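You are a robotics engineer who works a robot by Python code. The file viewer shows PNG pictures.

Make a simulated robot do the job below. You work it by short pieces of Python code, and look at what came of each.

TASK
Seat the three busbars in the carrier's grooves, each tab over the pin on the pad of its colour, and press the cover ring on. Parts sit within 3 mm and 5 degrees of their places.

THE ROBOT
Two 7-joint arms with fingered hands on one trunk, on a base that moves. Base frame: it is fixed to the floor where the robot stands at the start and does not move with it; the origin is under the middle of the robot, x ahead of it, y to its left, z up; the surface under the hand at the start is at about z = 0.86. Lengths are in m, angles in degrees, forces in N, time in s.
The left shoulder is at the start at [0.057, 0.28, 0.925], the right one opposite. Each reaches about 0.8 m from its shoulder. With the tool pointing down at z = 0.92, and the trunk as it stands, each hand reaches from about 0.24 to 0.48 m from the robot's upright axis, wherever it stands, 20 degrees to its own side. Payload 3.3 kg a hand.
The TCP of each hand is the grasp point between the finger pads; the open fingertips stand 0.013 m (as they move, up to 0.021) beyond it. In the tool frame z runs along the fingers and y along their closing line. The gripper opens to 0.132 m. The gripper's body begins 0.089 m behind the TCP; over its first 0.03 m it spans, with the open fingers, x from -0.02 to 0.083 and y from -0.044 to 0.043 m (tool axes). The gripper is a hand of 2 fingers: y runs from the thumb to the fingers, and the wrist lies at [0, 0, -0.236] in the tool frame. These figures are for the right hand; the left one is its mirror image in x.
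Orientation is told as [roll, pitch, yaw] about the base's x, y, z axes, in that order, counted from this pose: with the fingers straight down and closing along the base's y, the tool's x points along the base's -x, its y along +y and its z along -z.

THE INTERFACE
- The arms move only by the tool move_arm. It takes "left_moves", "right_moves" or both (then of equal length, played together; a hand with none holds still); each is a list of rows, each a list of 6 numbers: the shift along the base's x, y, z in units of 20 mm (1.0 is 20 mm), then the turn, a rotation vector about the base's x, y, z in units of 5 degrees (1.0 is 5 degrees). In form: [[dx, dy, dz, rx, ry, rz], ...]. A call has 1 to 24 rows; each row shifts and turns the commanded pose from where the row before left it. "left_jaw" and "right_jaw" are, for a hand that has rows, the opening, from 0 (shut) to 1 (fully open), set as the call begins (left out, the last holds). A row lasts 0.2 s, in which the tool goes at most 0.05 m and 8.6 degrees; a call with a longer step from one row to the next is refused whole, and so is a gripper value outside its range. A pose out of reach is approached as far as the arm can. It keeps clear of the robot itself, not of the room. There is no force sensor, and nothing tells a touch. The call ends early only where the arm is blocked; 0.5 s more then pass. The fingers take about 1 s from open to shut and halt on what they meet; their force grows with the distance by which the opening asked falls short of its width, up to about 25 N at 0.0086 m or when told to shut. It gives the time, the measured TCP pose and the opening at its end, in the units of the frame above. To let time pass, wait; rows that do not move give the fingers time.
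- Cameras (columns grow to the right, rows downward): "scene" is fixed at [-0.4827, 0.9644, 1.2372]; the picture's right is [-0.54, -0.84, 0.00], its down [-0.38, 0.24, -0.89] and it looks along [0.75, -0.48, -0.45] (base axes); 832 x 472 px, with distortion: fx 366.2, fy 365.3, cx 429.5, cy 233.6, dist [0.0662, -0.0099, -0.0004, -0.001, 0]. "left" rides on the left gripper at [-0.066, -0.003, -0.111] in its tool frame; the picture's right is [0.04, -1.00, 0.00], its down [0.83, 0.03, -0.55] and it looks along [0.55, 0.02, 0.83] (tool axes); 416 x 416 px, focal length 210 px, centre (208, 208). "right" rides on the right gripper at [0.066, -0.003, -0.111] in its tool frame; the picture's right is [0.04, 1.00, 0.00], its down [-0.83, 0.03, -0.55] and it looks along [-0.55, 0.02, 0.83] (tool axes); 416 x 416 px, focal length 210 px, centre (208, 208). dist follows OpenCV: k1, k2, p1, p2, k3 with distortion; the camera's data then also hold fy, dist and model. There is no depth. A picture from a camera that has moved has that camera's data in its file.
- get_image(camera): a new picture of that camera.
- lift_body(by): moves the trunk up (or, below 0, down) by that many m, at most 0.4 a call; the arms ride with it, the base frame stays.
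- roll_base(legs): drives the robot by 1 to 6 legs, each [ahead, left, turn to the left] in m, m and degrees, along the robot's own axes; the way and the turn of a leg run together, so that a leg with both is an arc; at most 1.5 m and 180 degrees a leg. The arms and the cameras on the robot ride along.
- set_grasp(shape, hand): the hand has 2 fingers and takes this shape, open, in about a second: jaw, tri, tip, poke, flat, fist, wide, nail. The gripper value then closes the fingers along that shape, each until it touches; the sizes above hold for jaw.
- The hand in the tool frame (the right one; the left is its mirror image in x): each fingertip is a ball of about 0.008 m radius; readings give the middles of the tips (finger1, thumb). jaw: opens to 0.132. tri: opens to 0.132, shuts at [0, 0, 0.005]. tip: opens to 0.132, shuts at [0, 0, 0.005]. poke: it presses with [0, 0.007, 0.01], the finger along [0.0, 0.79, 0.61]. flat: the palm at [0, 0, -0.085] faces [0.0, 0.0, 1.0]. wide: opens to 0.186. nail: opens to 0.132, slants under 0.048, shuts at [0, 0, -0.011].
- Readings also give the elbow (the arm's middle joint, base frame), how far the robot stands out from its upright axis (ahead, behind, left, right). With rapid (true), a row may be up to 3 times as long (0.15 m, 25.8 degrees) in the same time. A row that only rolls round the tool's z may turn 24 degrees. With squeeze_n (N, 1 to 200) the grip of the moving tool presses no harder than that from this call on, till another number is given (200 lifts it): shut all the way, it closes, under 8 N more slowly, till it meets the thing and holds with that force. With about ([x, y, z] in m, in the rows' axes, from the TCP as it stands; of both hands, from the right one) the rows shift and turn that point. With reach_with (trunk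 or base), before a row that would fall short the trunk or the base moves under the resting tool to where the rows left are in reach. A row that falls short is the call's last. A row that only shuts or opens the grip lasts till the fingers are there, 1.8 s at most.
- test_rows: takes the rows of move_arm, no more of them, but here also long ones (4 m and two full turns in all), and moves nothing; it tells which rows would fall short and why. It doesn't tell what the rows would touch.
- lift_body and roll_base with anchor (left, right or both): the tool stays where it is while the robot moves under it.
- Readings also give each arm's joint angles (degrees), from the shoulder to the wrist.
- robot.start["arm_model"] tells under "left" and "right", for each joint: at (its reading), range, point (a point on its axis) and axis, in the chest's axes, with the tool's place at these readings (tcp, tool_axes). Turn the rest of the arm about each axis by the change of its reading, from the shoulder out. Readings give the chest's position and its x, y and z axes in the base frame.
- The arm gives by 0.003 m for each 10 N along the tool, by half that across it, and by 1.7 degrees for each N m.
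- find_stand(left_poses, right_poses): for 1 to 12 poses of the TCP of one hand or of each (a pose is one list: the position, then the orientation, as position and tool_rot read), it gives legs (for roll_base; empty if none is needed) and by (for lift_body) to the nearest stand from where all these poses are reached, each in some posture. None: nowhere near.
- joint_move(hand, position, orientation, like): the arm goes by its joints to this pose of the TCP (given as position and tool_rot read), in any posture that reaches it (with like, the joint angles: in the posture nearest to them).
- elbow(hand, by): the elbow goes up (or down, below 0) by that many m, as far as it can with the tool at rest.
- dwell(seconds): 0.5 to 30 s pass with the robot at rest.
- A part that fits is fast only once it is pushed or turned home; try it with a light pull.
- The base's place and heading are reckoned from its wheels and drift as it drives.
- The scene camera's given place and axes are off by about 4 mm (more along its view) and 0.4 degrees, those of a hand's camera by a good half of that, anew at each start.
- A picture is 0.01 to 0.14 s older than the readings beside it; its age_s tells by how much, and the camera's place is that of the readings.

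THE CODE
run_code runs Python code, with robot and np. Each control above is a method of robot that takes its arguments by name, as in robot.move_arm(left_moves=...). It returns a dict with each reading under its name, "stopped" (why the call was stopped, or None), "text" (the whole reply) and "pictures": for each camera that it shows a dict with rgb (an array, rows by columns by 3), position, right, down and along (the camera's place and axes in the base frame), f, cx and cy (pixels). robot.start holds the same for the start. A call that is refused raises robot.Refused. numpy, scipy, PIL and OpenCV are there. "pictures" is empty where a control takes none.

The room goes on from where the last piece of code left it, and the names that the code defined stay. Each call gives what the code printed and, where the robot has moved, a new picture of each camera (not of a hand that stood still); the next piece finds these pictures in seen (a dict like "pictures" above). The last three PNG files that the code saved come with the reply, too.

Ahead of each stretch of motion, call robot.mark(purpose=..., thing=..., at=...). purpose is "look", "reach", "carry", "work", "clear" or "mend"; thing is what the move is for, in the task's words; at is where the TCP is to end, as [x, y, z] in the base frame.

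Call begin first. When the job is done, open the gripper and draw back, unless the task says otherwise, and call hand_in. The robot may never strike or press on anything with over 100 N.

Request:
begin()

```text
The code runs in /workdir/runs/start0.
clock: 0.0
left_position: [0.0333, 0.3013, 0.1689]
left_tool_rot: [-2.4, 2.0, -102.1]
left_gripper_width: 0.1319
left_shape: jaw
left_fingertips: [[0.0004, 0.0739, 0.0049], [-0.0002, -0.074, 0.0053]]
left_joint angles: [-18.6, 6.3, -10.4, 57.5, 1.9, -30.2, -0.8]
left_elbow: [-0.0574, 0.307, 0.6556]
right_position: [0.2796, 0.0551, 0.9854]
right_tool_rot: [0.0, 0.1, 0.1]
right_gripper_width: 0.1321
right_shape: jaw
right_fingertips: [[-0.0003, 0.0737, 0.0044], [0.0007, -0.0746, 0.0055]]
right_joint angles: [156.6, -19.7, -115.3, 48.5, 68.6, 114.2, -139.1]
right_elbow: [0.2144, -0.1579, 1.1387]
trunk travel left (down, up): [-0.21, 0.551]
robot x, y, heading: [0.0029, -0.0001, -0.2]
stands out: [0.377, 0.28, 0.363, 0.345]
chest position: [0.039, 0.0011, 0.9266]
chest axes: [[0.9834, -0.0003, -0.1815], [0.0, 1.0, -0.0014], [0.1815, 0.0014, 0.9834]]
at 0 s; pictures: scene, right, left
```

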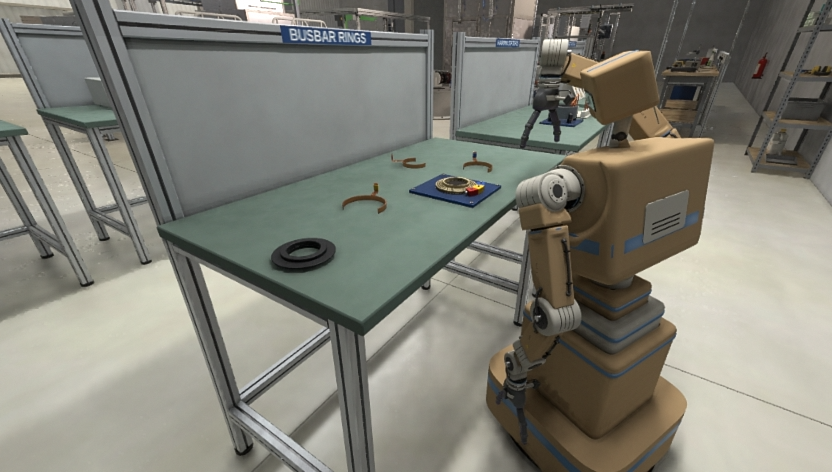

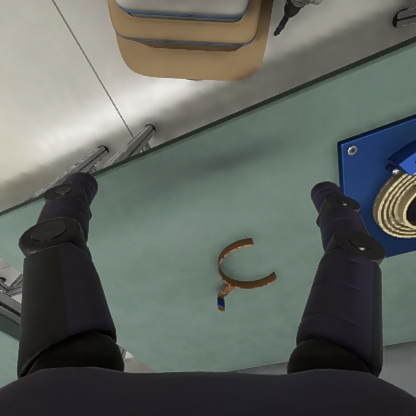

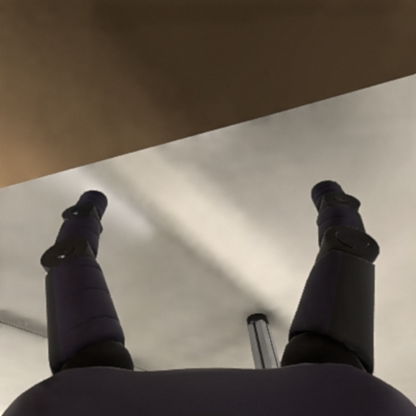

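```python
import numpy as np, cv2
from PIL import Image
S=robot.start
print(S.keys())
for k,p in S['pictures'].items():
    print(k,{a:(b if a!='rgb' else b.shape) for a,b in p.items()})
print(S['arm_model'])
sc=S['pictures']['scene']['rgb']
Image.fromarray(sc[130:290,250:530]).resize((1400,800),Image.BICUBIC).save('a.png')
Image.fromarray(S['pictures']['right']['rgb']).resize((1248,1248),Image.BICUBIC).save('b.png')
Image.fromarray(sc[140:215,380:510]).resize((1430,825),Image.BICUBIC).save('c.png')
```

```text
dict_keys(['stopped', 'text', 'clock', 'left_position', 'left_tool_rot', 'left_gripper_width', 'left_shape', 'left_fingertips', 'left_joint angles', 'left_elbow', 'right_position', 'right_tool_rot', 'right_gripper_width', 'right_shape', 'right_fingertips', 'right_joint angles', 'right_elbow', 'trunk travel left (down, up)', 'robot x, y, heading', 'stands out', 'chest position', 'chest axes', 'pictures', 'arm_model'])
scene {'position': array([-0.4827,  0.9644,  1.2372]), 'right': array([-0.5419, -0.8405,  0.    ]), 'down': array([-0.3783,  0.2439, -0.893 ]), 'along': array([ 0.7505, -0.4839, -0.4501]), 'f': 366.2, 'cx': 429.5, 'cy': 233.6, 'fy': 365.3, 'dist': array([ 0.0662, -0.0099, -0.0004, -0.001 ,  0.    ]), 'model': 'radial', 'age_s': 0.12, 'rgb': (472, 832, 3)}
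right {'position': array([0.2134, 0.0513, 1.0975]), 'right': array([-4.320e-02,  9.991e-01,  1.000e-04]), 'down': array([0.8332, 0.036 , 0.5518]), 'along': array([ 0.5512,  0.0239, -0.834 ]), 'f': 210.4, 'cx': 208.0, 'cy': 208.0, 'age_s': 0.105, 'rgb': (416, 416, 3)}
left {'position': array([0.021 , 0.2325, 0.2773]), 'right': array([-0.9685,  0.2452,  0.0429]), 'down': array([0.2239, 0.7823, 0.5811]), 'along': array([ 0.1089,  0.5725, -0.8127]), 'f': 210.4, 'cx': 208.0, 'cy': 208.0, 'age_s': 0.102, 'rgb': (416, 416, 3)}
{'left': {'at': [-18.6, 6.35, -10.38, 57.45, 1.95, -30.18, -0.82], 'range': [[-66.0, 170.0], [-23.0, 147.0], [-147.0, 147.0], [2.0, 144.0], [-84.0, 84.0], [-115.0, 115.0], [-172.0, 172.0]], 'point': [[0.0178, 0.2129, 0.0009], [0.0178, 0.2789, 0.001], [-0.0097, 0.2887, -0.0813], [-0.0477, 0.3064, -0.2828], [0.0518, 0.2939, -0.4559], [0.0955, 0.2899, -0.5114], [0.1038, 0.2925, -0.5657]], 'axis': [[0.0003, -1.0, -0.0014], [0.9484, 0.0007, -0.317], [0.315, -0.1118, 0.9425], [-0.2051, -0.9776, -0.0474], [0.7641, -0.1902, 0.6164], [-0.1843, -0.9801, -0.074], [-0.1502, -0.0464, 0.9876]], 'slides': [False, False, False, False, False, False, False], 'tcp': [0.131, 0.3009, -0.7448], 'tool_axes': [[0.1982, 0.9772, 0.076], [0.9686, -0.2071, 0.1376], [0.1502, 0.0464, -0.9876]]}, 'right': {'at': [156.61, -19.73, -115.31, 48.49, 68.63, 114.19, -139.08], 'range': [[-66.0, 170.0], [-23.0, 147.0], [-147.0, 147.0], [2.0, 144.0], [-84.0, 84.0], [-115.0, 115.0], [-172.0, 172.0]], 'point': [[0.0179, -0.2155, 0.0004], [0.0179, -0.2815, 0.0003], [0.0504, -0.2521, 0.0758], [0.1339, -0.1595, 0.2395], [0.2258, 0.0021, 0.3134], [0.1789, 0.0508, 0.3344], [0.1889, 0.051, 0.2803]], 'axis': [[0.0003, -1.0, -0.0014], [0.9186, 0.0008, -0.3951], [0.3718, 0.3364, 0.8652], [-0.8876, 0.4019,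 0.2252], [0.0982, -0.3125, 0.9448], [-0.7426, -0.6551, -0.1395], [0.182, 0.0031, -0.9833]], 'slides': [False, False, False, False, False, False, False], 'tcp': [0.2219, 0.0516, 0.102], 'tool_axes': [[-0.9833, -0.0001, -0.182], [-0.0006, 1.0, 0.0031], [0.182, 0.0031, -0.9833]]}}
at 0 s; pictures: a.png, b.png, c.png
```

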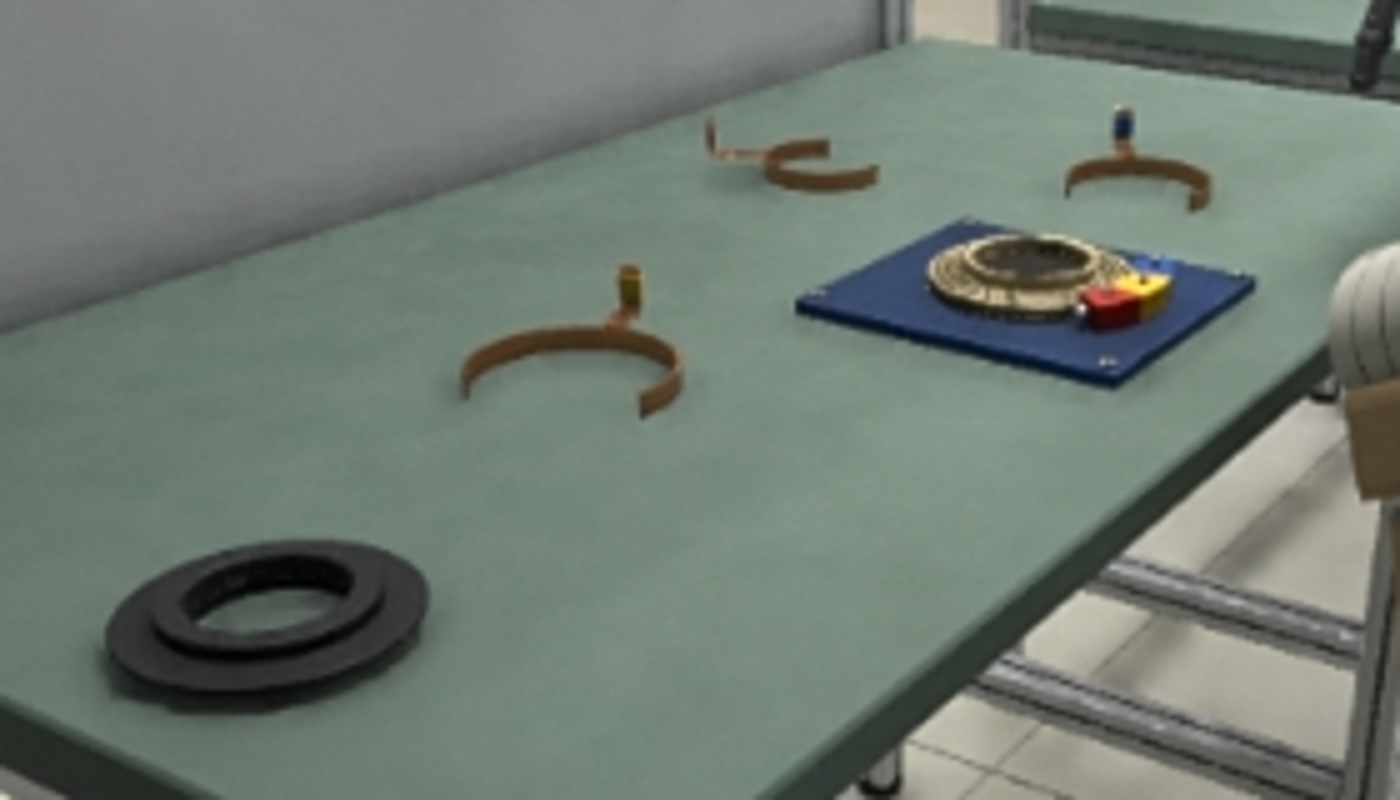

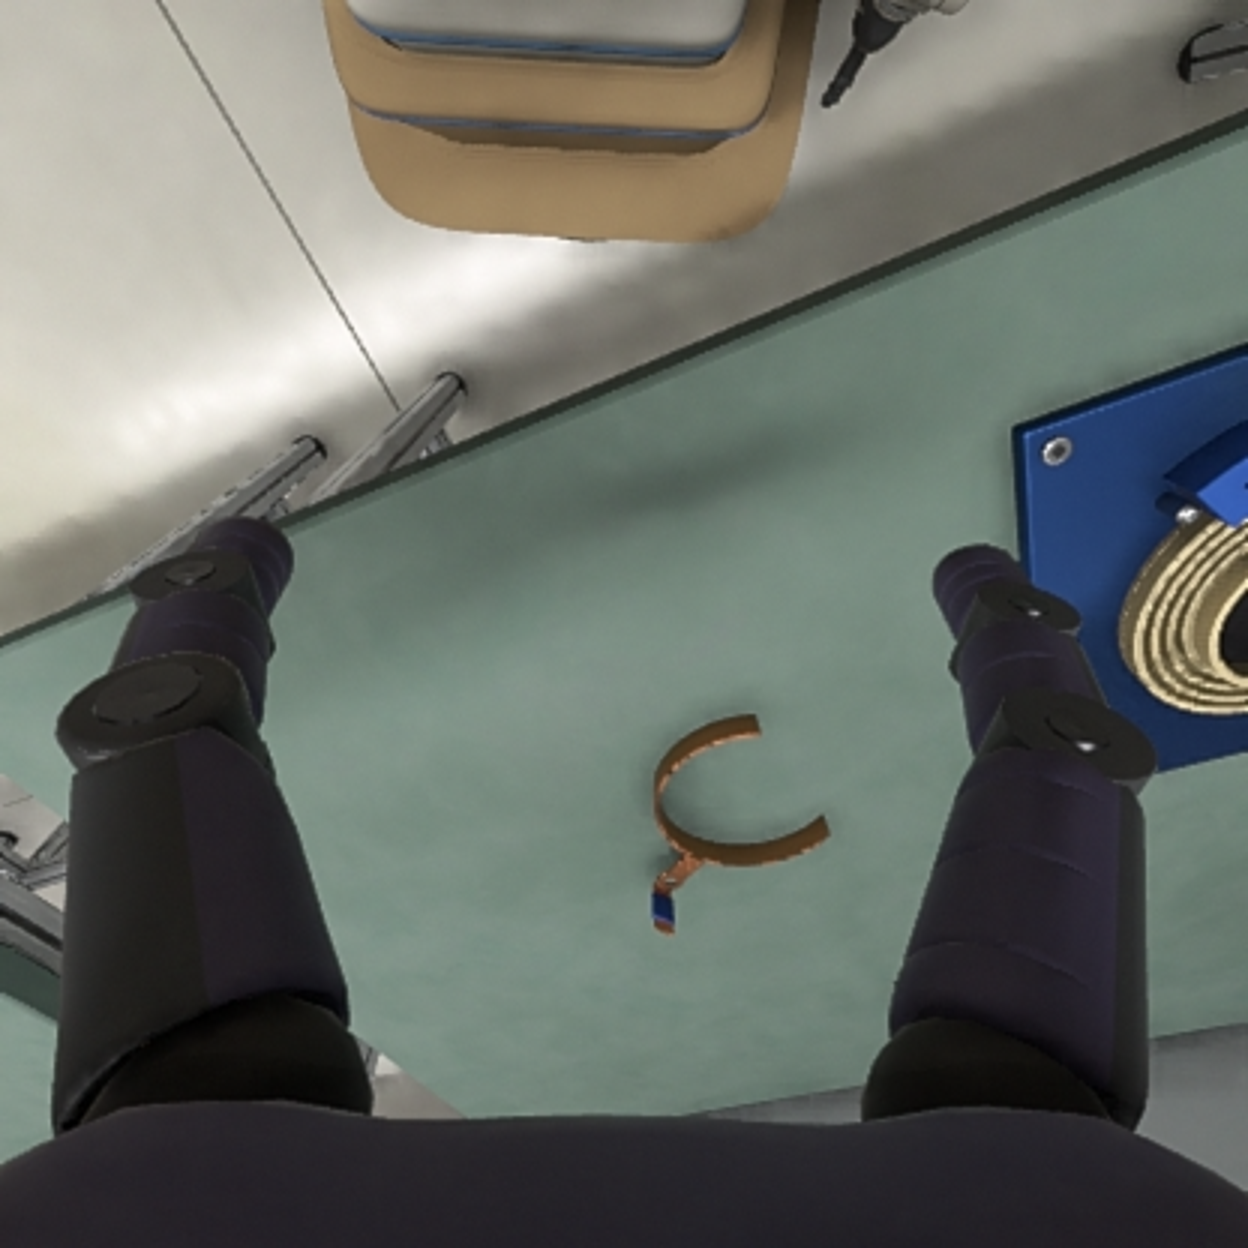

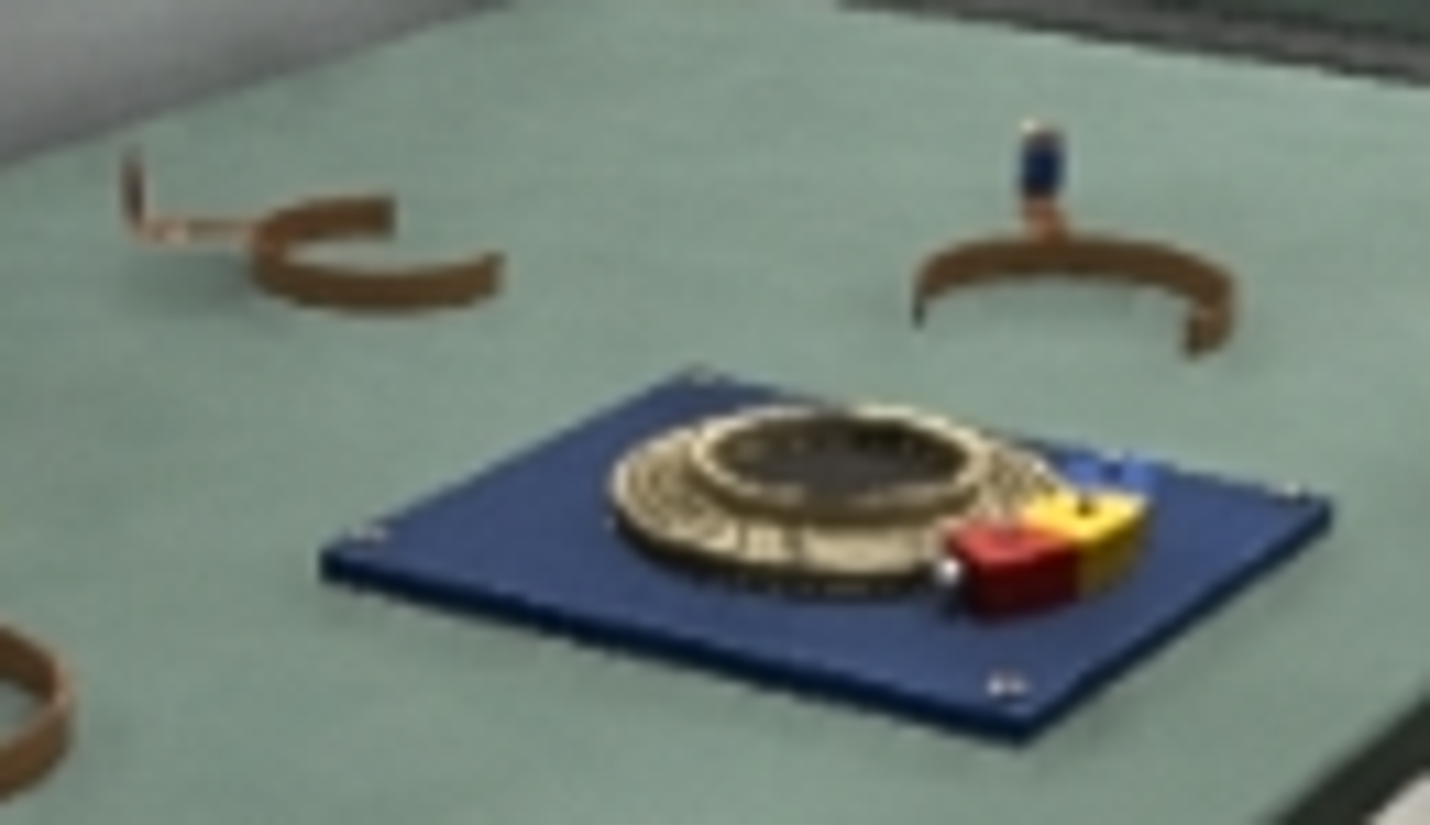

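```python
from scipy.spatial.transform import Rotation as Rot
np.set_printoptions(precision=4,suppress=True,linewidth=160)
def ray(p,u,v):
    if 'dist' in p:
        K=np.array([[p['f'],0,p['cx']],[0,p['fy'],p['cy']],[0,0,1]])
        x,y=cv2.undistortPoints(np.array([[[u,v]]],float),K,np.array(p['dist'],float))[0,0]
    else:
        x,y=(u-p['cx'])/p['f'],(v-p['cy'])/p['f']
    d=x*np.array(p['right'])+y*np.array(p['down'])+np.array(p['along'])
    return np.array(p['position']),d/np.linalg.norm(d)
def onz(p,u,v,z):
    o,d=ray(p,u,v); return o+d*(z-o[2])/d[2]
def proj(p,X):
    X=np.atleast_2d(X)-np.array(p['position'])
    c=np.stack([X@p['right'],X@p['down'],X@p['along']],1)
    x,y=c[:,0]/c[:,2],c[:,1]/c[:,2]
    if 'dist' in p:
        k1,k2,p1,p2,k3=p['dist']; r2=x*x+y*y; k=1+k1*r2+k2*r2**2+k3*r2**3
        x,y=x*k+2*p1*x*y+p2*(r2+2*x*x),y*k+p1*(r2+2*y*y)+2*p2*x*y
        return np.stack([x*p['f']+p['cx'],y*p['fy']+p['cy']],1)
    return np.stack([x*p['f']+p['cx'],y*p['f']+p['cy']],1)
def tri(*obs):
    A=np.zeros((3,3));b=np.zeros(3);R=[]
    for p,u,v in obs:
        o,d=ray(p,u,v);M=np.eye(3)-np.outer(d,d);A+=M;b+=M@o;R.append((o,M))
    X=np.linalg.solve(A,b)
    return X,[round(float(np.linalg.norm(M@(X-o))),4) for o,M in R]
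P0=S['pictures']; ps=P0['scene']; pr=P0['right']
def A(x,y): return (250+x/5-.5,130+y/5-.5)
def C(x,y): return (380+x/11-.5,140+y/11-.5)
def B(x,y): return (x/3-.5,y/3-.5)
print('blue flag top',tri((ps,*C(1042,125)),(pr,*B(665,932))))
print('blue end1 top',tri((ps,*C(1190,315)),(pr,*B(756,716))))
print('blue end1 bot',tri((ps,*C(1190,356)),(pr,*B(761,736))))
print('blue end2 bot',tri((ps,*C(918,325)),(pr,*B(826,817))))
print('screw',tri((ps,*C(1290,490)),(pr,*B(1057,451))))
print('plate corner',tri((ps,*C(1333,500)),(pr,*B(1016,427))))
```

```text
blue flag top (array([0.5634, 0.0903, 0.8947]), [0.0045, 0.0045])
blue end1 top (array([0.4303, 0.1304, 0.8649]), [0.0107, 0.0107])
blue end1 bot (array([0.4383, 0.1314, 0.8574]), [0.0008, 0.0008])
blue end2 bot (array([0.5076, 0.1827, 0.8551]), [0.0046, 0.0046])
screw (array([0.2877, 0.2195, 0.869 ]), [0.008, 0.008])
plate corner (array([0.2826, 0.2054, 0.8641]), [0.01, 0.01])
at 0 s; pictures: none, as the robot has not moved
```

```python
def topview(p,x0,x1,y0,y1,z,res=0.001):
    # image: up=+x, left=+y
    xs=np.arange(x1,x0,-res); ys=np.arange(y1,y0,-res)
    X,Y=np.meshgrid(xs,ys,indexing='ij')
    pts=np.stack([X.ravel(),Y.ravel(),np.full(X.size,z)],1)
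    uv=proj(p,pts).astype(np.float32)
    front=((pts-p['position'])@p['along'])>0
    uv[~front]=-10
    return cv2.remap(p['rgb'],uv[:,0].reshape(X.shape),uv[:,1].reshape(X.shape),cv2.INTER_CUBIC)
def grid(im,x0,x1,y0,y1,res,step):
    im=im.copy()
    for x in np.arange(np.ceil(x0/step)*step,x1,step):
        r=int(round((x1-x)/res)); cv2.line(im,(0,r),(im.shape[1],r),(255,255,255),1); cv2.putText(im,'%.2f'%x,(2,r-2),0,0.45,(255,255,0),1)
    for y in np.arange(np.ceil(y0/step)*step,y1,step):
        c=int(round((y1-y)/res)); cv2.line(im,(c,0),(c,im.shape[0]),(255,255,255),1); cv2.putText(im,'%.2f'%y,(c+2,12),0,0.45,(255,255,0),1)
    return im
b=(-0.2,0.9,-0.3,1.1)
Image.fromarray(grid(topview(ps,*b,0.86),*b,0.001,0.1)).save('a.png')
Image.fromarray(grid(topview(pr,*b,0.86),*b,0.001,0.1)).save('b.png')
```

```text
at 0 s; pictures: a.png, b.png
```

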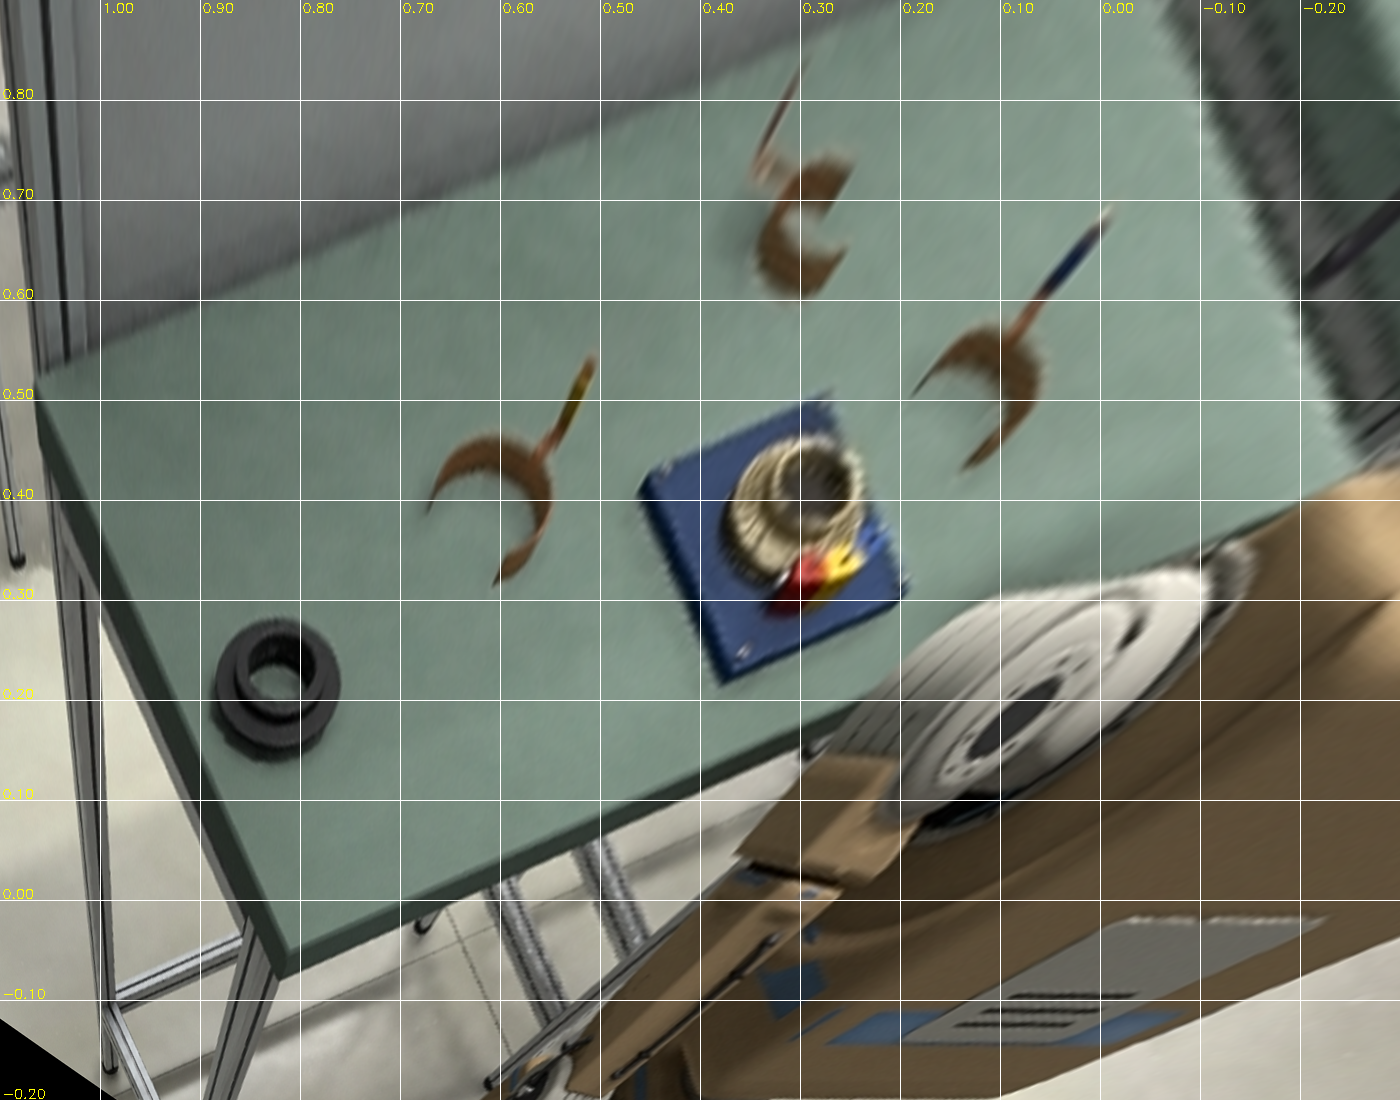

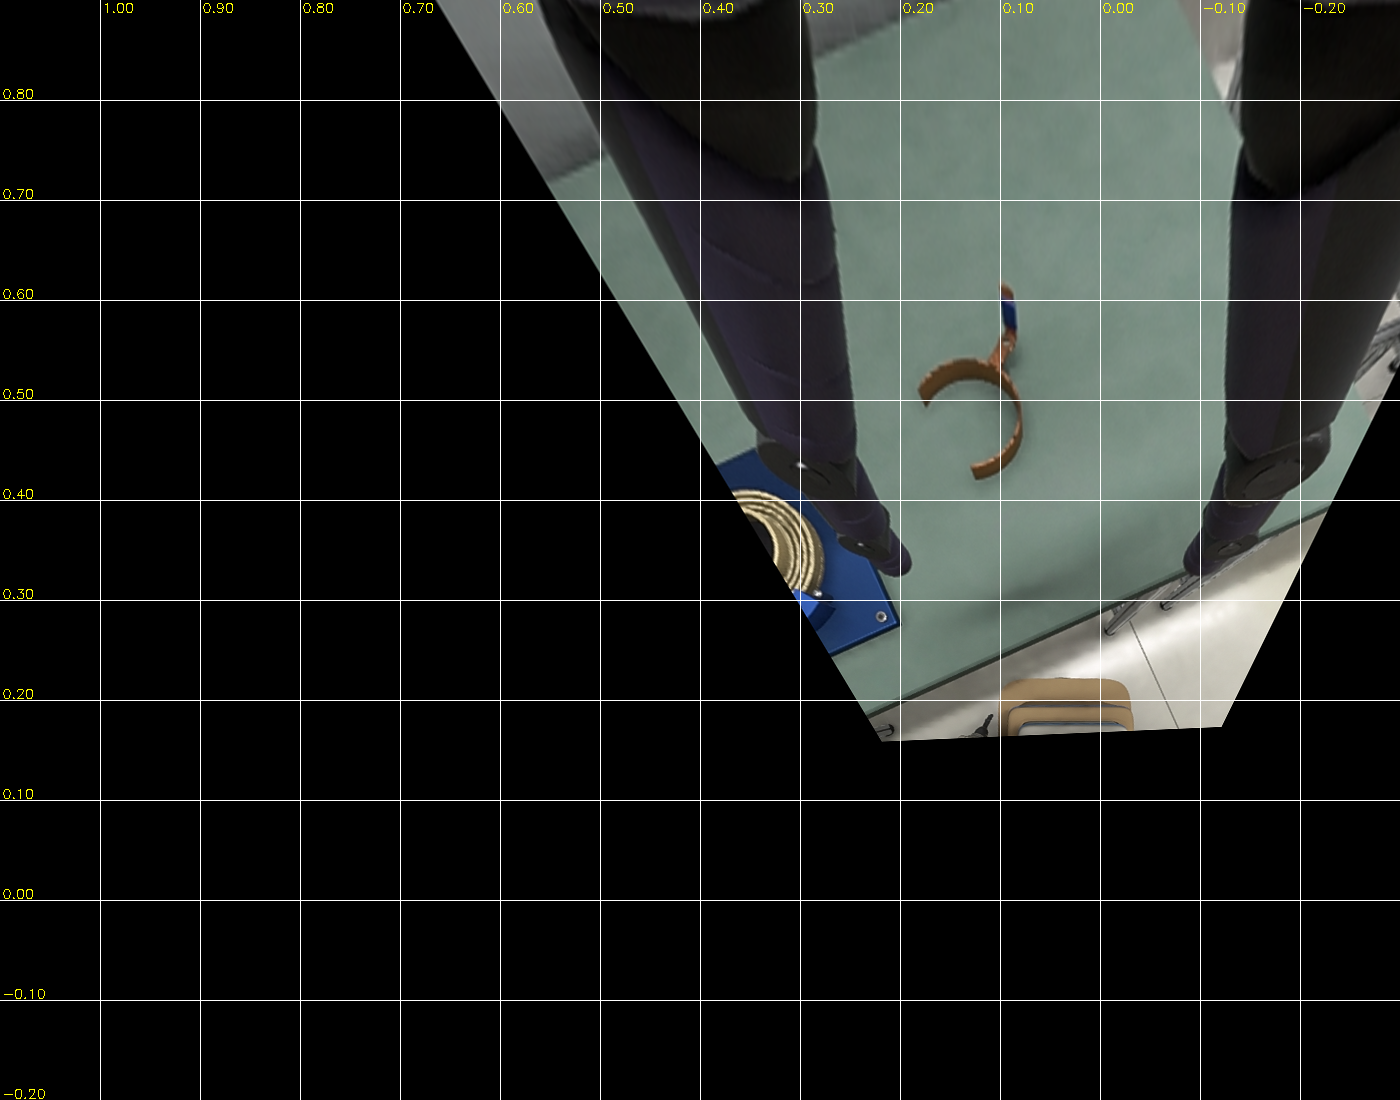

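```python
import inspect
print([m for m in dir(robot) if not m.startswith('_')])
def fs(**k):
    try:
        r=robot.find_stand(**k); print({a:b for a,b in r.items() if a not in('pictures',)} if isinstance(r,dict) else r)
    except Exception as e: print('ERR',e)
Yp=[0.43,0.56,0.90,0,0,45]; Ys=[0.275,0.31,0.91,0,0,-75]
Bp=[0.55,0.09,0.90,0,0,50]; Bs=[0.29,0.275,0.91,0,0,-50]
Rp=[0.70,0.37,0.90,0,0,-35]; Rs=[0.275,0.36,0.91,0,0,75]
Cp=[0.20,0.83,0.88,0,0,24]; Cs=[0.355,0.335,0.90,0,0,24]
fs(right_poses=[Yp,Ys])
fs(right_poses=[Yp,Ys,Bp,Bs])
fs(right_poses=[Yp,Ys,Bp,Bs,Rp,Rs])
fs(right_poses=[Bp,Bs,Rp,Rs])
fs(right_poses=[Cp,Cs])
fs(right_poses=[Bp,Bs,Rp,Rs],left_poses=[Yp,Ys,Cp,Cs])
```

```text
['Refused', 'start']
{'stopped': None, 'text': 'legs: [[0.15, 0.075, 0.0], [0.0, 0.0, 90.0]]\nby: 0.2', 'legs': [[0.15, 0.075, 0.0], [0.0, 0.0, 90.0]], 'by': 0.2}
{'stopped': None, 'text': 'legs: [[0.0, 0.225, 0.0], [0.0, 0.0, 90.0]]\nby: 0.5', 'legs': [[0.0, 0.225, 0.0], [0.0, 0.0, 90.0]], 'by': 0.5}
{'stopped': None, 'text': 'legs: [[0.075, 0.075, 0.0], [0.0, 0.0, 90.0]]\nby: 0.4', 'legs': [[0.075, 0.075, 0.0], [0.0, 0.0, 90.0]], 'by': 0.4}
{'stopped': None, 'text': 'legs: [[0.075, 0.075, 0.0], [0.0, 0.0, 90.0]]\nby: 0.4', 'legs': [[0.075, 0.075, 0.0], [0.0, 0.0, 90.0]], 'by': 0.4}
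{'stopped': None, 'text': 'legs: [[-0.225, 0.525, 0.0], [0.0, 0.0, 60.0]]\nby: 0.1', 'legs': [[-0.225, 0.525, 0.0], [0.0, 0.0, 60.0]], 'by': 0.1}
{'stopped': None, 'text': 'legs: None\nby: None', 'legs': None, 'by': None}
at 0 s; pictures: scene
```

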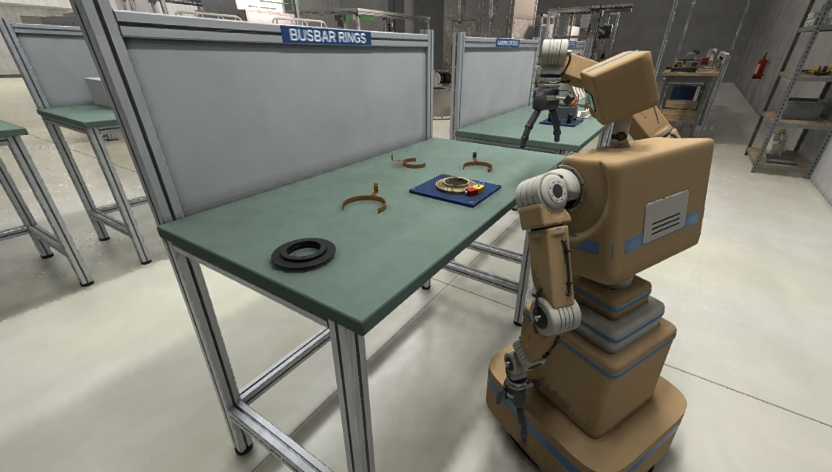

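```python
from scipy.optimize import least_squares
AM=S['arm_model']['right']
q0=np.array(AM['at']); QR=np.array(AM['range']); PT=np.array(AM['point']); AX=np.array(AM['axis']); AX/=np.linalg.norm(AX,axis=1)[:,None]
TA=np.array(AM['tool_axes']).T
def rod(a,t):
    K=np.array([[0,-a[2],a[1]],[a[2],0,-a[0]],[-a[1],a[0],0]]); return np.eye(3)+np.sin(t)*K+(1-np.cos(t))*K@K
def fk(q):
    R=np.eye(3);t=np.zeros(3);pts=[]
    for i in range(7):
        pts.append(R@PT[i]+t)
        Ri=rod(AX[i],np.radians(q[i]-q0[i])); t=t+R@(PT[i]-Ri@PT[i]); R=R@Ri
    return R@AM['tcp']+t,R@TA,np.array(pts)
R0=np.diag([-1.,1,-1])
def Rtool(rpy): return Rot.from_euler('xyz',rpy,degrees=True).as_matrix()@R0
ca=np.array(S['chest axes']).T
p,R,_=fk(q0); print(ca@p+S['chest position'],ca@R)
mid=QR.mean(1); half=(QR[:,1]-QR[:,0])/2
def ik(p,R,qs,w=0.0005):
    def f(q):
        a,b,_=fk(q); return np.r_[(a-p),0.2*Rot.from_matrix(b@R.T).as_rotvec(),w*((q-mid)/half)**3]
    r=least_squares(f,np.clip(qs,QR[:,0]+.1,QR[:,1]-.1),bounds=(QR[:,0],QR[:,1]),x_scale=50,max_nfev=60)
    return r.x,np.linalg.norm(r.fun[:6])
def tochest(pose,st):
    x,y,h,z=st; Rz=rod([0,0,1],np.radians(h))
    return Rz.T@(np.array(pose[:3])-[x,y,z]),Rz.T@Rtool(pose[3:])
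def best(pose,st):
    p,R=tochest(pose,st); out=[]
    for qs in ([40,20,0,70,0,-90,0],[80,60,-70,60,60,0,0],[120,20,-115,60,40,90,-100],[60,60,-50,80,60,-40,100],[60,60,-50,80,60,-40,-100]):
        q,e=ik(p,R,np.array(qs,float)); out.append((e>5e-4,-np.min(half-abs(q-mid)),e,q))
    out.sort(key=lambda t:t[:2]); return out[0]
U=np.array([0.915,0.403]);V=np.array([-0.403,0.915])
for (u,v,h,z) in [(0.06,0.08,84,1.30),(0.06,0.08,84,1.38),(0.06,0.12,70,1.30),(0.03,0.05,90,1.3)]:
    xy=u*U+v*V; st=(*xy,h,z); print(np.round(st,3))
    for n,ps_ in dict(Yp=Yp,Ys=Ys,Bp=Bp,Bs=Bs,Rp=Rp,Rs=Rs).items():
        b_=best(ps_,st); print('  ',n,b_[0],round(-b_[1]),round(b_[2],4),np.round(b_[3]))
Image.fromarray(sc[120:472,460:740]).resize((840,1056),Image.BICUBIC).save('a.png')
```

```text
[0.2757 0.0528 0.9866] [[-1.     -0.      0.0005]
 [-0.0001  1.      0.0017]
 [-0.0005  0.0018 -1.    ]]
[ 0.023  0.097 84.     1.3  ]
   Yp False 14 0.0 [  46.    7.   15.   52.  -36. -101.  -31.]
   Ys True 0 0.0284 [ -15.    3.  -13.  137.   -1. -115.   82.]
   Bp False 16 0.0 [ -1. 116. -81. 128.  -8. -12.  40.]
   Bs True 0 0.016 [  39.   45. -104.  144.   84. -115.   62.]
   Rp False 14 0.0 [  37.   33.   25.   50.   48. -101.  -57.]
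   Rs True 0 0.0306 [  -5.    1.  -12.  127.   -0. -115.  -69.]
[ 0.023  0.097 84.     1.38 ]
   Yp False 31 0.0 [ 45.   8.   6.  37. -11. -83. -50.]
   Ys False 6 0.0 [  -8.   14.  -29.  121.   28. -109.   74.]
   Bp False 28 0.0 [ -5. 100. -78. 116.  -7. -16.  38.]
   Bs False 8 0.0 [ -14.   20.  -30.  127.   33. -107.   47.]
   Rp False 31 0.0 [ 32.  33.  39.  40. -12. -84.  -8.]
   Rs False 6 0.0 [  -0.    8.  -24.  111.   23. -109.  -78.]
[ 0.007  0.134 70.     1.3  ]
   Yp False 23 0.0 [ 60.   0.  -2.  27. -24. -86. -41.]
   Ys True 0 0.0303 [  -9.    3.  -20.  131.   -0. -115.   75.]
   Bp False 22 0.0 [ -1. 108. -52. 122. -35.  -7.  39.]
   Bs True 0 0.0279 [ -16.    4.  -15.  138.   -1. -115.   47.]
   Rp False 27 0.0 [ 55.  26.  18.  30.  20. -88. -36.]
   Rs True 0 0.0293 [   1.   -1.  -20.  120.   -0. -115.  -75.]
[ 0.007  0.058 90.     1.3  ]
   Yp False 26 0.0 [ 55.  19.  12.  32. -53. -89. -15.]
   Ys True 0 0.0291 [ -13.    1.   -3.  135.   -0. -115.   78.]
   Bp False 19 0.0 [ -1. 117. -86. 125.  -3.  -8.  42.]
   Bs True 0 0.019 [  30.   51.  -91.  144.   84. -115.   57.]
   Rp False 25 0.0 [ 46.  39.  31.  33.  51. -90. -64.]
   Rs True 0 0.0304 [  -3.    0.   -3.  125.   -0. -115.  -72.]
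at 0 s; pictures: a.png
```

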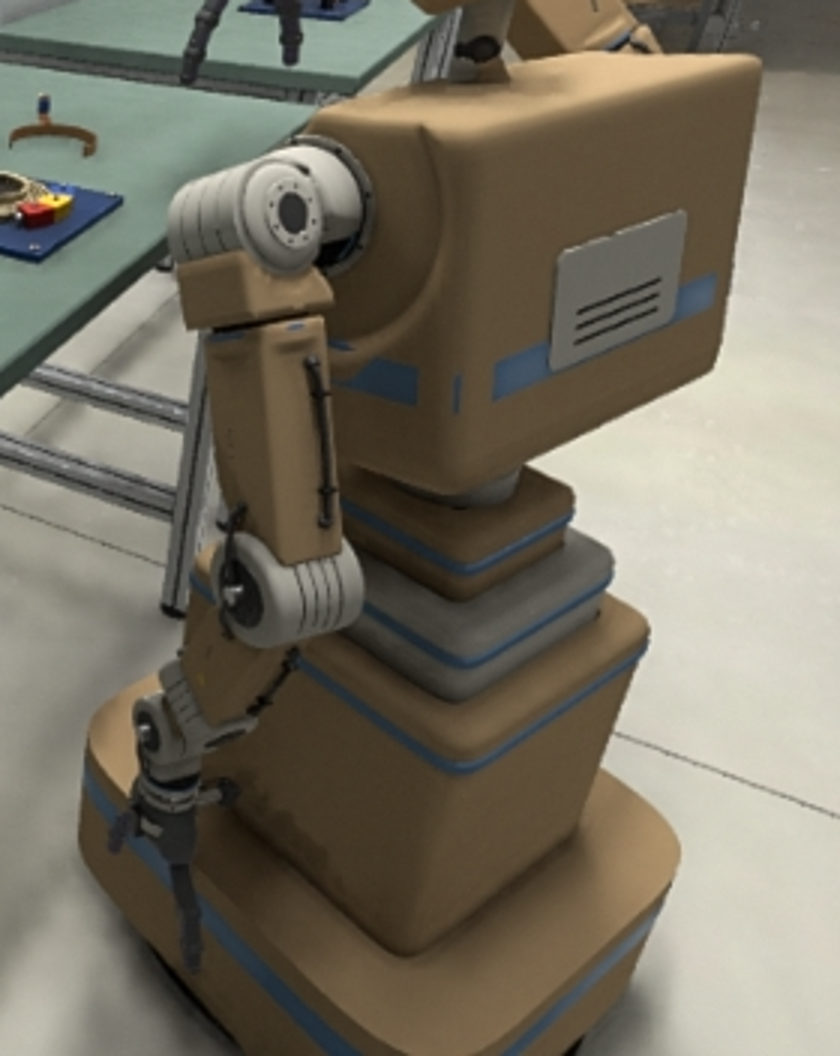

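```python
def Z(x,y): return (460+x/3-.5,120+y/3-.5)
# column corners: rear-left corner of sections, assuming on the diagonal x=-y
def ondiag(u,v,n):
    o,d=ray(ps,u,v); n=np.array(n); return o-d*(o@n)/(d@n)
for nm,px in dict(top=(575,505),mid=(613,572),low=(650,640),base=(682,850)).items():
    print(nm,ondiag(*Z(*px),[1,-1,0]))
for nm,px in dict(top=(470,572),mid=(462,665),low=(460,770)).items():
    print(nm,ondiag(*Z(*px),[1,1,0]))
import time
def best1(pose,st):
    p,R=tochest(pose,st); out=[]
    for qs in ([20,20,0,80,0,-90,0],[0,80,-70,110,0,-20,0]):
        q,e=ik(p,R,np.array(qs,float)); m=np.min(half-abs(q-mid)); out.append((m if e<6e-4 else -1000*e,q))
    return max(out,key=lambda t:t[0])
t=time.time();res=[]
up=lambda p,d:[p[0],p[1],p[2]+d,*p[3:]]
PS=[Yp,Bp,Rp,up(Ys,.04),up(Bs,.04),up(Rs,.04)]
for u in (0.02,0.05):
  for v in (0.0,0.07,0.14):
    for h in (64,84):
      for z in (1.40,1.46):
        xy=u*U+v*V; st=(*xy,h,z); ms=[best1(p_,st)[0] for p_ in PS]; res.append((min(ms),u,v,h,z,np.round(ms)))
res.sort(key=lambda t:-t[0])
for r in res[:12]:print(r)
print(time.time()-t)
```

```text
top [-0.0726 -0.0726  0.6018]
mid [-0.1083 -0.1083  0.5293]
low [-0.1447 -0.1447  0.4528]
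base [-0.2153 -0.2153  0.177 ]
top [-0.0575  0.0575  0.5645]
mid [-0.0861  0.0861  0.486 ]
low [-0.1275  0.1275  0.4123]
(np.float64(4.765508864056301), 0.05, 0.14, 84, 1.4, array([31., 39., 29.,  5.,  6., 18.]))
(np.float64(-4.631594813439633), 0.05, 0.07, 84, 1.4, array([-5., 33., -1.,  2.,  3., 19.]))
(np.float64(-12.960926783495944), 0.02, 0.14, 84, 1.4, array([ 34.,  45., -13.,   4.,   6.,  15.]))
(np.float64(-16.631638166766248), 0.05, 0.14, 84, 1.46, array([ 26.,  52., -17.,  17.,  19.,  18.]))
(np.float64(-19.265786283904525), 0.02, 0.07, 84, 1.4, array([-17.,  39., -19.,   2.,   2.,  17.]))
(np.float64(-26.632849115062523), 0.05, 0.07, 84, 1.46, array([-27.,  46., -23.,  15.,  16.,  17.]))
(np.float64(-34.89148448214218), 0.02, 0.14, 84, 1.46, array([ -8.,  56., -35.,  16.,  19.,  20.]))
(np.float64(-37.63423299430949), 0.05, 0.14, 64, 1.4, array([-33.,  37., -38.,   2.,   2.,  15.]))
(np.float64(-39.927978792650755), 0.05, 0.0, 84, 1.4, array([-40.,  31., -14.,   2.,   2.,  20.]))
(np.float64(-41.227142834909934), 0.02, 0.07, 84, 1.46, array([-39.,  52., -41.,  14.,  15.,  19.]))
(np.float64(-51.168548756854875), 0.02, 0.0, 84, 1.4, array([-51.,  37., -31.,   3.,   2.,  17.]))
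(np.float64(-56.582005458712445), 0.02, 0.14, 64, 1.4, array([-46.,  34., -57.,   2.,   1.,  21.]))
56.09005856513977
at 0 s; pictures: none, as the robot has not moved
```

```python
res=[]
def best2(pose,st,qs):
    p,R=tochest(pose,st); q,e=ik(p,R,np.array(qs,float)); m=np.min(half-abs(q-mid)); return (m if e<6e-4 else -1000*e)
QS=[[20,20,0,80,0,-90,0],[0,80,-70,110,0,-20,0],[20,20,0,80,0,-90,0],[0,20,-20,110,20,-100,70],[0,20,-20,110,20,-100,50],[0,20,-20,110,20,-100,-70]]
for u in (0.06,0.075):
  for v in (0.10,0.15):
    for h in (80,90,100):
      for z in (1.41,1.44):
        xy=u*U+v*V; st=(*xy,h,z); ms=[best2(p_,st,q) for p_,q in zip(PS,QS)]; res.append((round(min(ms),1),u,v,h,z,np.round(ms)))
res.sort(key=lambda t:-t[0])
for r in res[:14]:print(r)
```

```text
(np.float64(10.8), 0.075, 0.15, 80, 1.44, array([34., 44., 14., 13., 15., 11.]))
(np.float64(10.7), 0.075, 0.1, 90, 1.44, array([38., 40., 35., 13., 14., 11.]))
(np.float64(10.6), 0.06, 0.1, 90, 1.44, array([36., 43., 24., 13., 15., 11.]))
(np.float64(10.6), 0.06, 0.15, 90, 1.44, array([34., 46., 28., 14., 11., 13.]))
(np.float64(10.1), 0.06, 0.1, 100, 1.44, array([32., 41., 35., 14., 10., 13.]))
(np.float64(9.9), 0.075, 0.15, 90, 1.44, array([31., 46., 37., 13., 10., 13.]))
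(np.float64(9.6), 0.075, 0.1, 100, 1.44, array([31., 40., 37., 13., 10., 13.]))
(np.float64(7.3), 0.06, 0.15, 100, 1.44, array([27., 35., 35.,  9.,  7., 14.]))
(np.float64(6.8), 0.075, 0.15, 100, 1.44, array([26., 35., 36.,  9.,  7., 13.]))
(np.float64(4.4), 0.075, 0.15, 80, 1.41, array([33., 38., 35.,  7.,  8.,  4.]))
(np.float64(4.2), 0.075, 0.1, 90, 1.41, array([29., 34., 31.,  7.,  8.,  4.]))
(np.float64(4.1), 0.06, 0.1, 90, 1.41, array([32., 36., 34.,  6.,  9.,  4.]))
(np.float64(4.1), 0.06, 0.15, 80, 1.41, array([35., 40., 21.,  6.,  9.,  4.]))
(np.float64(3.8), 0.075, 0.1, 80, 1.41, array([25., 33., 30.,  4.,  6.,  4.]))
at 0 s; pictures: none, as the robot has not moved
```

```python
def show(r):
    for k in ('stopped','clock','right_position','right_tool_rot','right_gripper_width','right_joint angles','right_elbow','robot x, y, heading','chest position','trunk travel left (down, up)'):
        if k in r: print(k,':',r[k])
robot.mark(purpose="reach",thing="yellow busbar",at=[0.43,0.56,0.90])
r=robot.lift_body(by=0.4,anchor='right'); show(r); print(r['chest axes'])
if not r['stopped']:
    r=robot.lift_body(by=round(1.45-r['chest position'][2],3),anchor='right'); show(r); print(r['text'])
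```

```text
stopped : None
clock : 0.9
right_position : [0.2779, 0.0546, 0.9857]
right_tool_rot : [-0.1, 0.2, 0.1]
right_gripper_width : 0.1321
right_joint angles : [156.0, -20.1, -117.4, 49.5, 71.7, 112.4, -137.4]
right_elbow : [0.2124, -0.1579, 1.1465]
robot x, y, heading : [0.0029, -0.0001, -0.2]
chest position : [0.0386, 0.002, 0.9366]
trunk travel left (down, up) : [-0.219, 0.542]
[[0.9848, -0.0003, -0.1738], [0.0, 1.0, -0.0014], [0.1738, 0.0014, 0.9848]]
Traceback (most recent call last):
  File "code8", line 8, in <module>
    r=robot.lift_body(by=round(1.45-r['chest position'][2],3),anchor='right'); show(r); print(r['text'])
Refused: 0.513 is not a number from -0.4 to 0.4
at 1 s; pictures: scene, left
```

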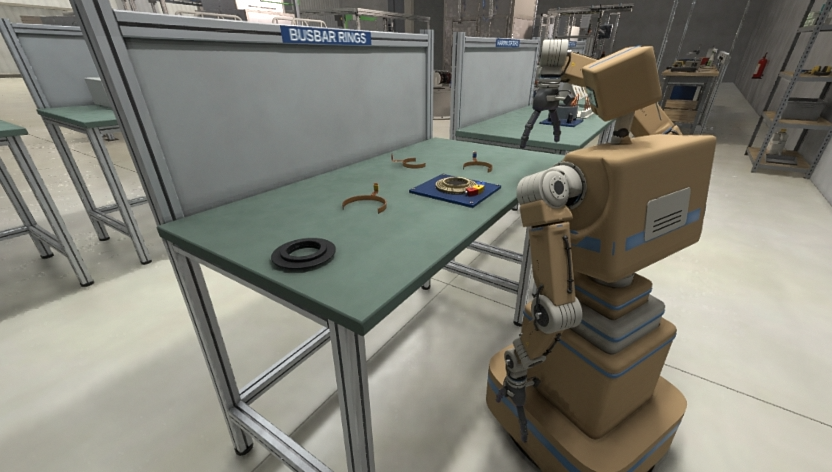

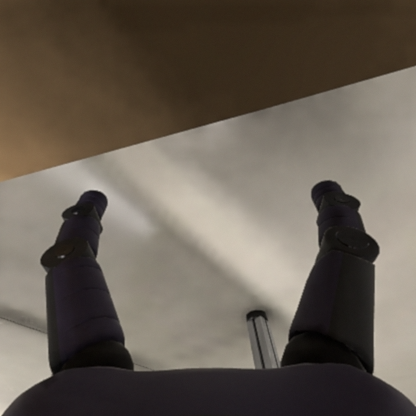

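```python
print(r['text']); print(r.keys())
```

```text
clock: 0.9
left_position: [0.0347, 0.3012, 0.1788]
left_tool_rot: [-2.5, 2.0, -102.1]
left_gripper_width: 0.1319
left_shape: jaw
left_fingertips: [[0.0004, 0.0739, 0.0049], [-0.0002, -0.074, 0.0053]]
left_joint angles: [-19.0, 6.3, -10.1, 57.7, 1.7, -30.6, -1.0]
left_elbow: [-0.0573, 0.3061, 0.6644]
right_position: [0.2779, 0.0546, 0.9857]
right_tool_rot: [-0.1, 0.2, 0.1]
right_gripper_width: 0.1321
right_shape: jaw
right_fingertips: [[-0.0003, 0.0737, 0.0044], [0.0007, -0.0746, 0.0055]]
right_joint angles: [156.0, -20.1, -117.4, 49.5, 71.7, 112.4, -137.4]
right_elbow: [0.2124, -0.1579, 1.1465]
right hand out of reach, approached as far as the arm can: row 1
trunk travel left (down, up): [-0.219, 0.542]
robot x, y, heading: [0.0029, -0.0001, -0.2]
stands out: [0.38, 0.28, 0.362, 0.346]
chest position: [0.0386, 0.002, 0.9366]
chest axes: [[0.9848, -0.0003, -0.1738], [0.0, 1.0, -0.0014], [0.1738, 0.0014, 0.9848]]
dict_keys(['stopped', 'text', 'clock', 'left_position', 'left_tool_rot', 'left_gripper_width', 'left_shape', 'left_fingertips', 'left_joint angles', 'left_elbow', 'right_position', 'right_tool_rot', 'right_gripper_width', 'right_shape', 'right_fingertips', 'right_joint angles', 'right_elbow', 'right hand out of reach, approached as far as the arm can', 'trunk travel left (down, up)', 'robot x, y, heading', 'stands out', 'chest position', 'chest axes', 'pictures'])
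at 1 s; pictures: none, as the robot has not moved
```

```python
r=robot.lift_body(by=0.4); show(r); print(r['chest axes'])
d=round(1.45-r['chest position'][2],3)
if not r['stopped'] and d<0.2:
    r=robot.lift_body(by=d); show(r); print(r['text'])
```

```text
stopped : None
clock : 6.4
right_position : [0.2421, 0.0546, 1.4192]
right_tool_rot : [0.1, -7.4, -0.1]
right_gripper_width : 0.1321
right_joint angles : [154.8, -20.0, -120.7, 49.0, 69.5, 109.8, -142.2]
right_elbow : [0.15, -0.157, 1.571]
robot x, y, heading : [0.0029, -0.0001, -0.2]
chest position : [0.0032, 0.0017, 1.336]
trunk travel left (down, up) : [-0.619, 0.142]
[[1.0, 0.0, -0.0048], [0.0, 1.0, -0.0015], [0.0048, 0.0015, 1.0]]
stopped : None
clock : 8.4
right_position : [0.2406, 0.0565, 1.5315]
right_tool_rot : [0.0, -7.4, -0.1]
right_gripper_width : 0.1321
right_joint angles : [155.8, -20.0, -122.7, 49.7, 68.6, 107.7, -144.5]
right_elbow : [0.142, -0.1548, 1.6885]
robot x, y, heading : [0.0029, -0.0001, -0.2]
chest position : [0.0011, 0.0018, 1.4508]
trunk travel left (down, up) : [-0.733, 0.028]
clock: 8.4
left_position: [0.0348, 0.3019, 0.6931]
left_tool_rot: [-2.4, 1.9, -102.0]
left_gripper_width: 0.1319
left_shape: jaw
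left_fingertips: [[0.0004, 0.0739, 0.0049], [-0.0002, -0.074, 0.0053]]
left_joint angles: [-23.8, 6.7, -11.2, 55.6, 0.6, -33.4, 0.6]
left_elbow: [-0.0702, 0.3066, 1.1755]
right_position: [0.2406, 0.0565, 1.5315]
right_tool_rot: [0.0, -7.4, -0.1]
right_gripper_width: 0.1321
right_shape: jaw
right_fingertips: [[-0.0003, 0.0737, 0.0044], [0.0007, -0.0746, 0.0055]]
right_joint angles: [155.8, -20.0, -122.7, 49.7, 68.6, 107.7, -144.5]
right_elbow: [0.142, -0.1548, 1.6885]
trunk travel left (down, up): [-0.733, 0.028]
robot x, y, heading: [0.0029, -0.0001, -0.2]
stands out: [0.302, 0.28, 0.365, 0.345]
chest position: [0.0011, 0.0018, 1.4508]
chest axes: [[1.0, 0.0, -0.0011], [0.0, 1.0, -0.0015], [0.0011, 0.0015, 1.0]]
at 8 s; pictures: scene, right, left
```

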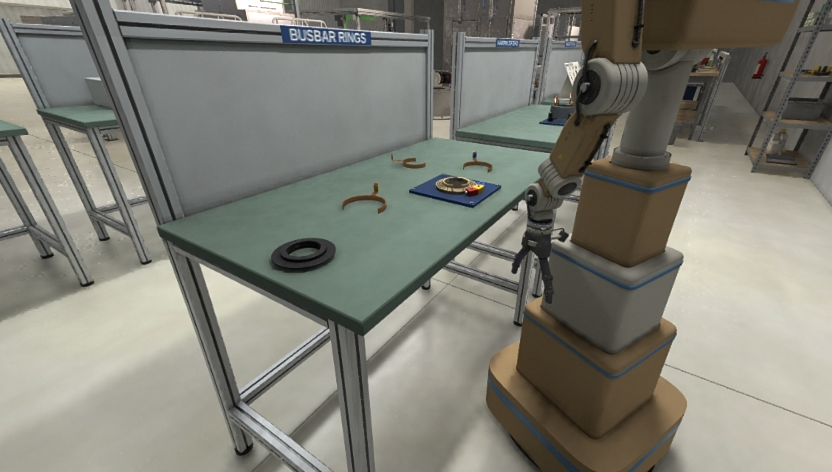

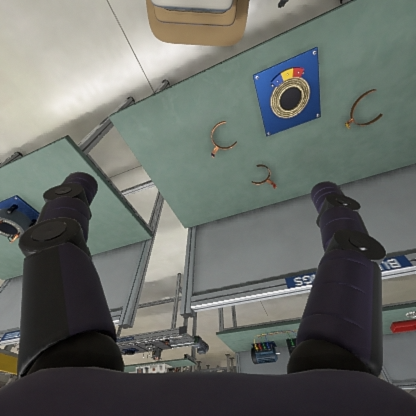

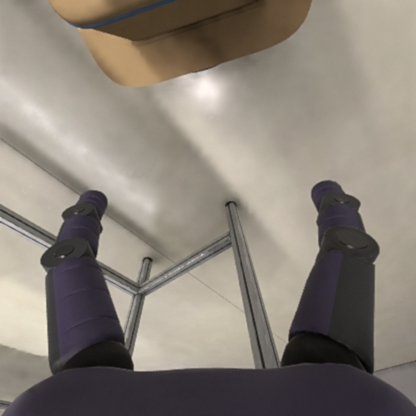

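```python
ov=seen['right']; s1=seen['scene']
b=(0.1,0.85,-0.1,0.8)
Image.fromarray(grid(topview(ov,*b,0.86,0.0007),*b,0.0007,0.1)).save('a.png')
for nm,px in dict(toptop=(691,170),topbot=(668,250),midtop=(683,258)).items():
    print(nm,ondiag(*px,[1,-1,0]))
for nm,px in dict(toptop=(653,187),topbot=(630,266),midtop=(630,290)).items():
    print(nm,ondiag(*px,[1,1,0]))
for nm,px in dict(toptop=(585,170),topbot=(572,243),midtop=(550,250)).items():
    print(nm,ondiag(*px,[1,-1,0]))
print(onz(ov,113,120,0.86),onz(ov,350,2,0.86))
```

```text
toptop [-0.0725 -0.0725  0.9571]
topbot [-0.0798 -0.0798  0.7303]
midtop [-0.109 -0.109  0.71 ]
toptop [-0.0619  0.0619  0.9364]
topbot [-0.0635  0.0635  0.7173]
midtop [-0.0937  0.0937  0.67  ]
toptop [0.0976 0.0976 0.9445]
topbot [0.0942 0.0942 0.7241]
midtop [0.1346 0.1346 0.6936]
[ 0.4321 -0.2779  0.86  ] [0.1003 0.4216 0.86  ]
at 8 s; pictures: a.png
```

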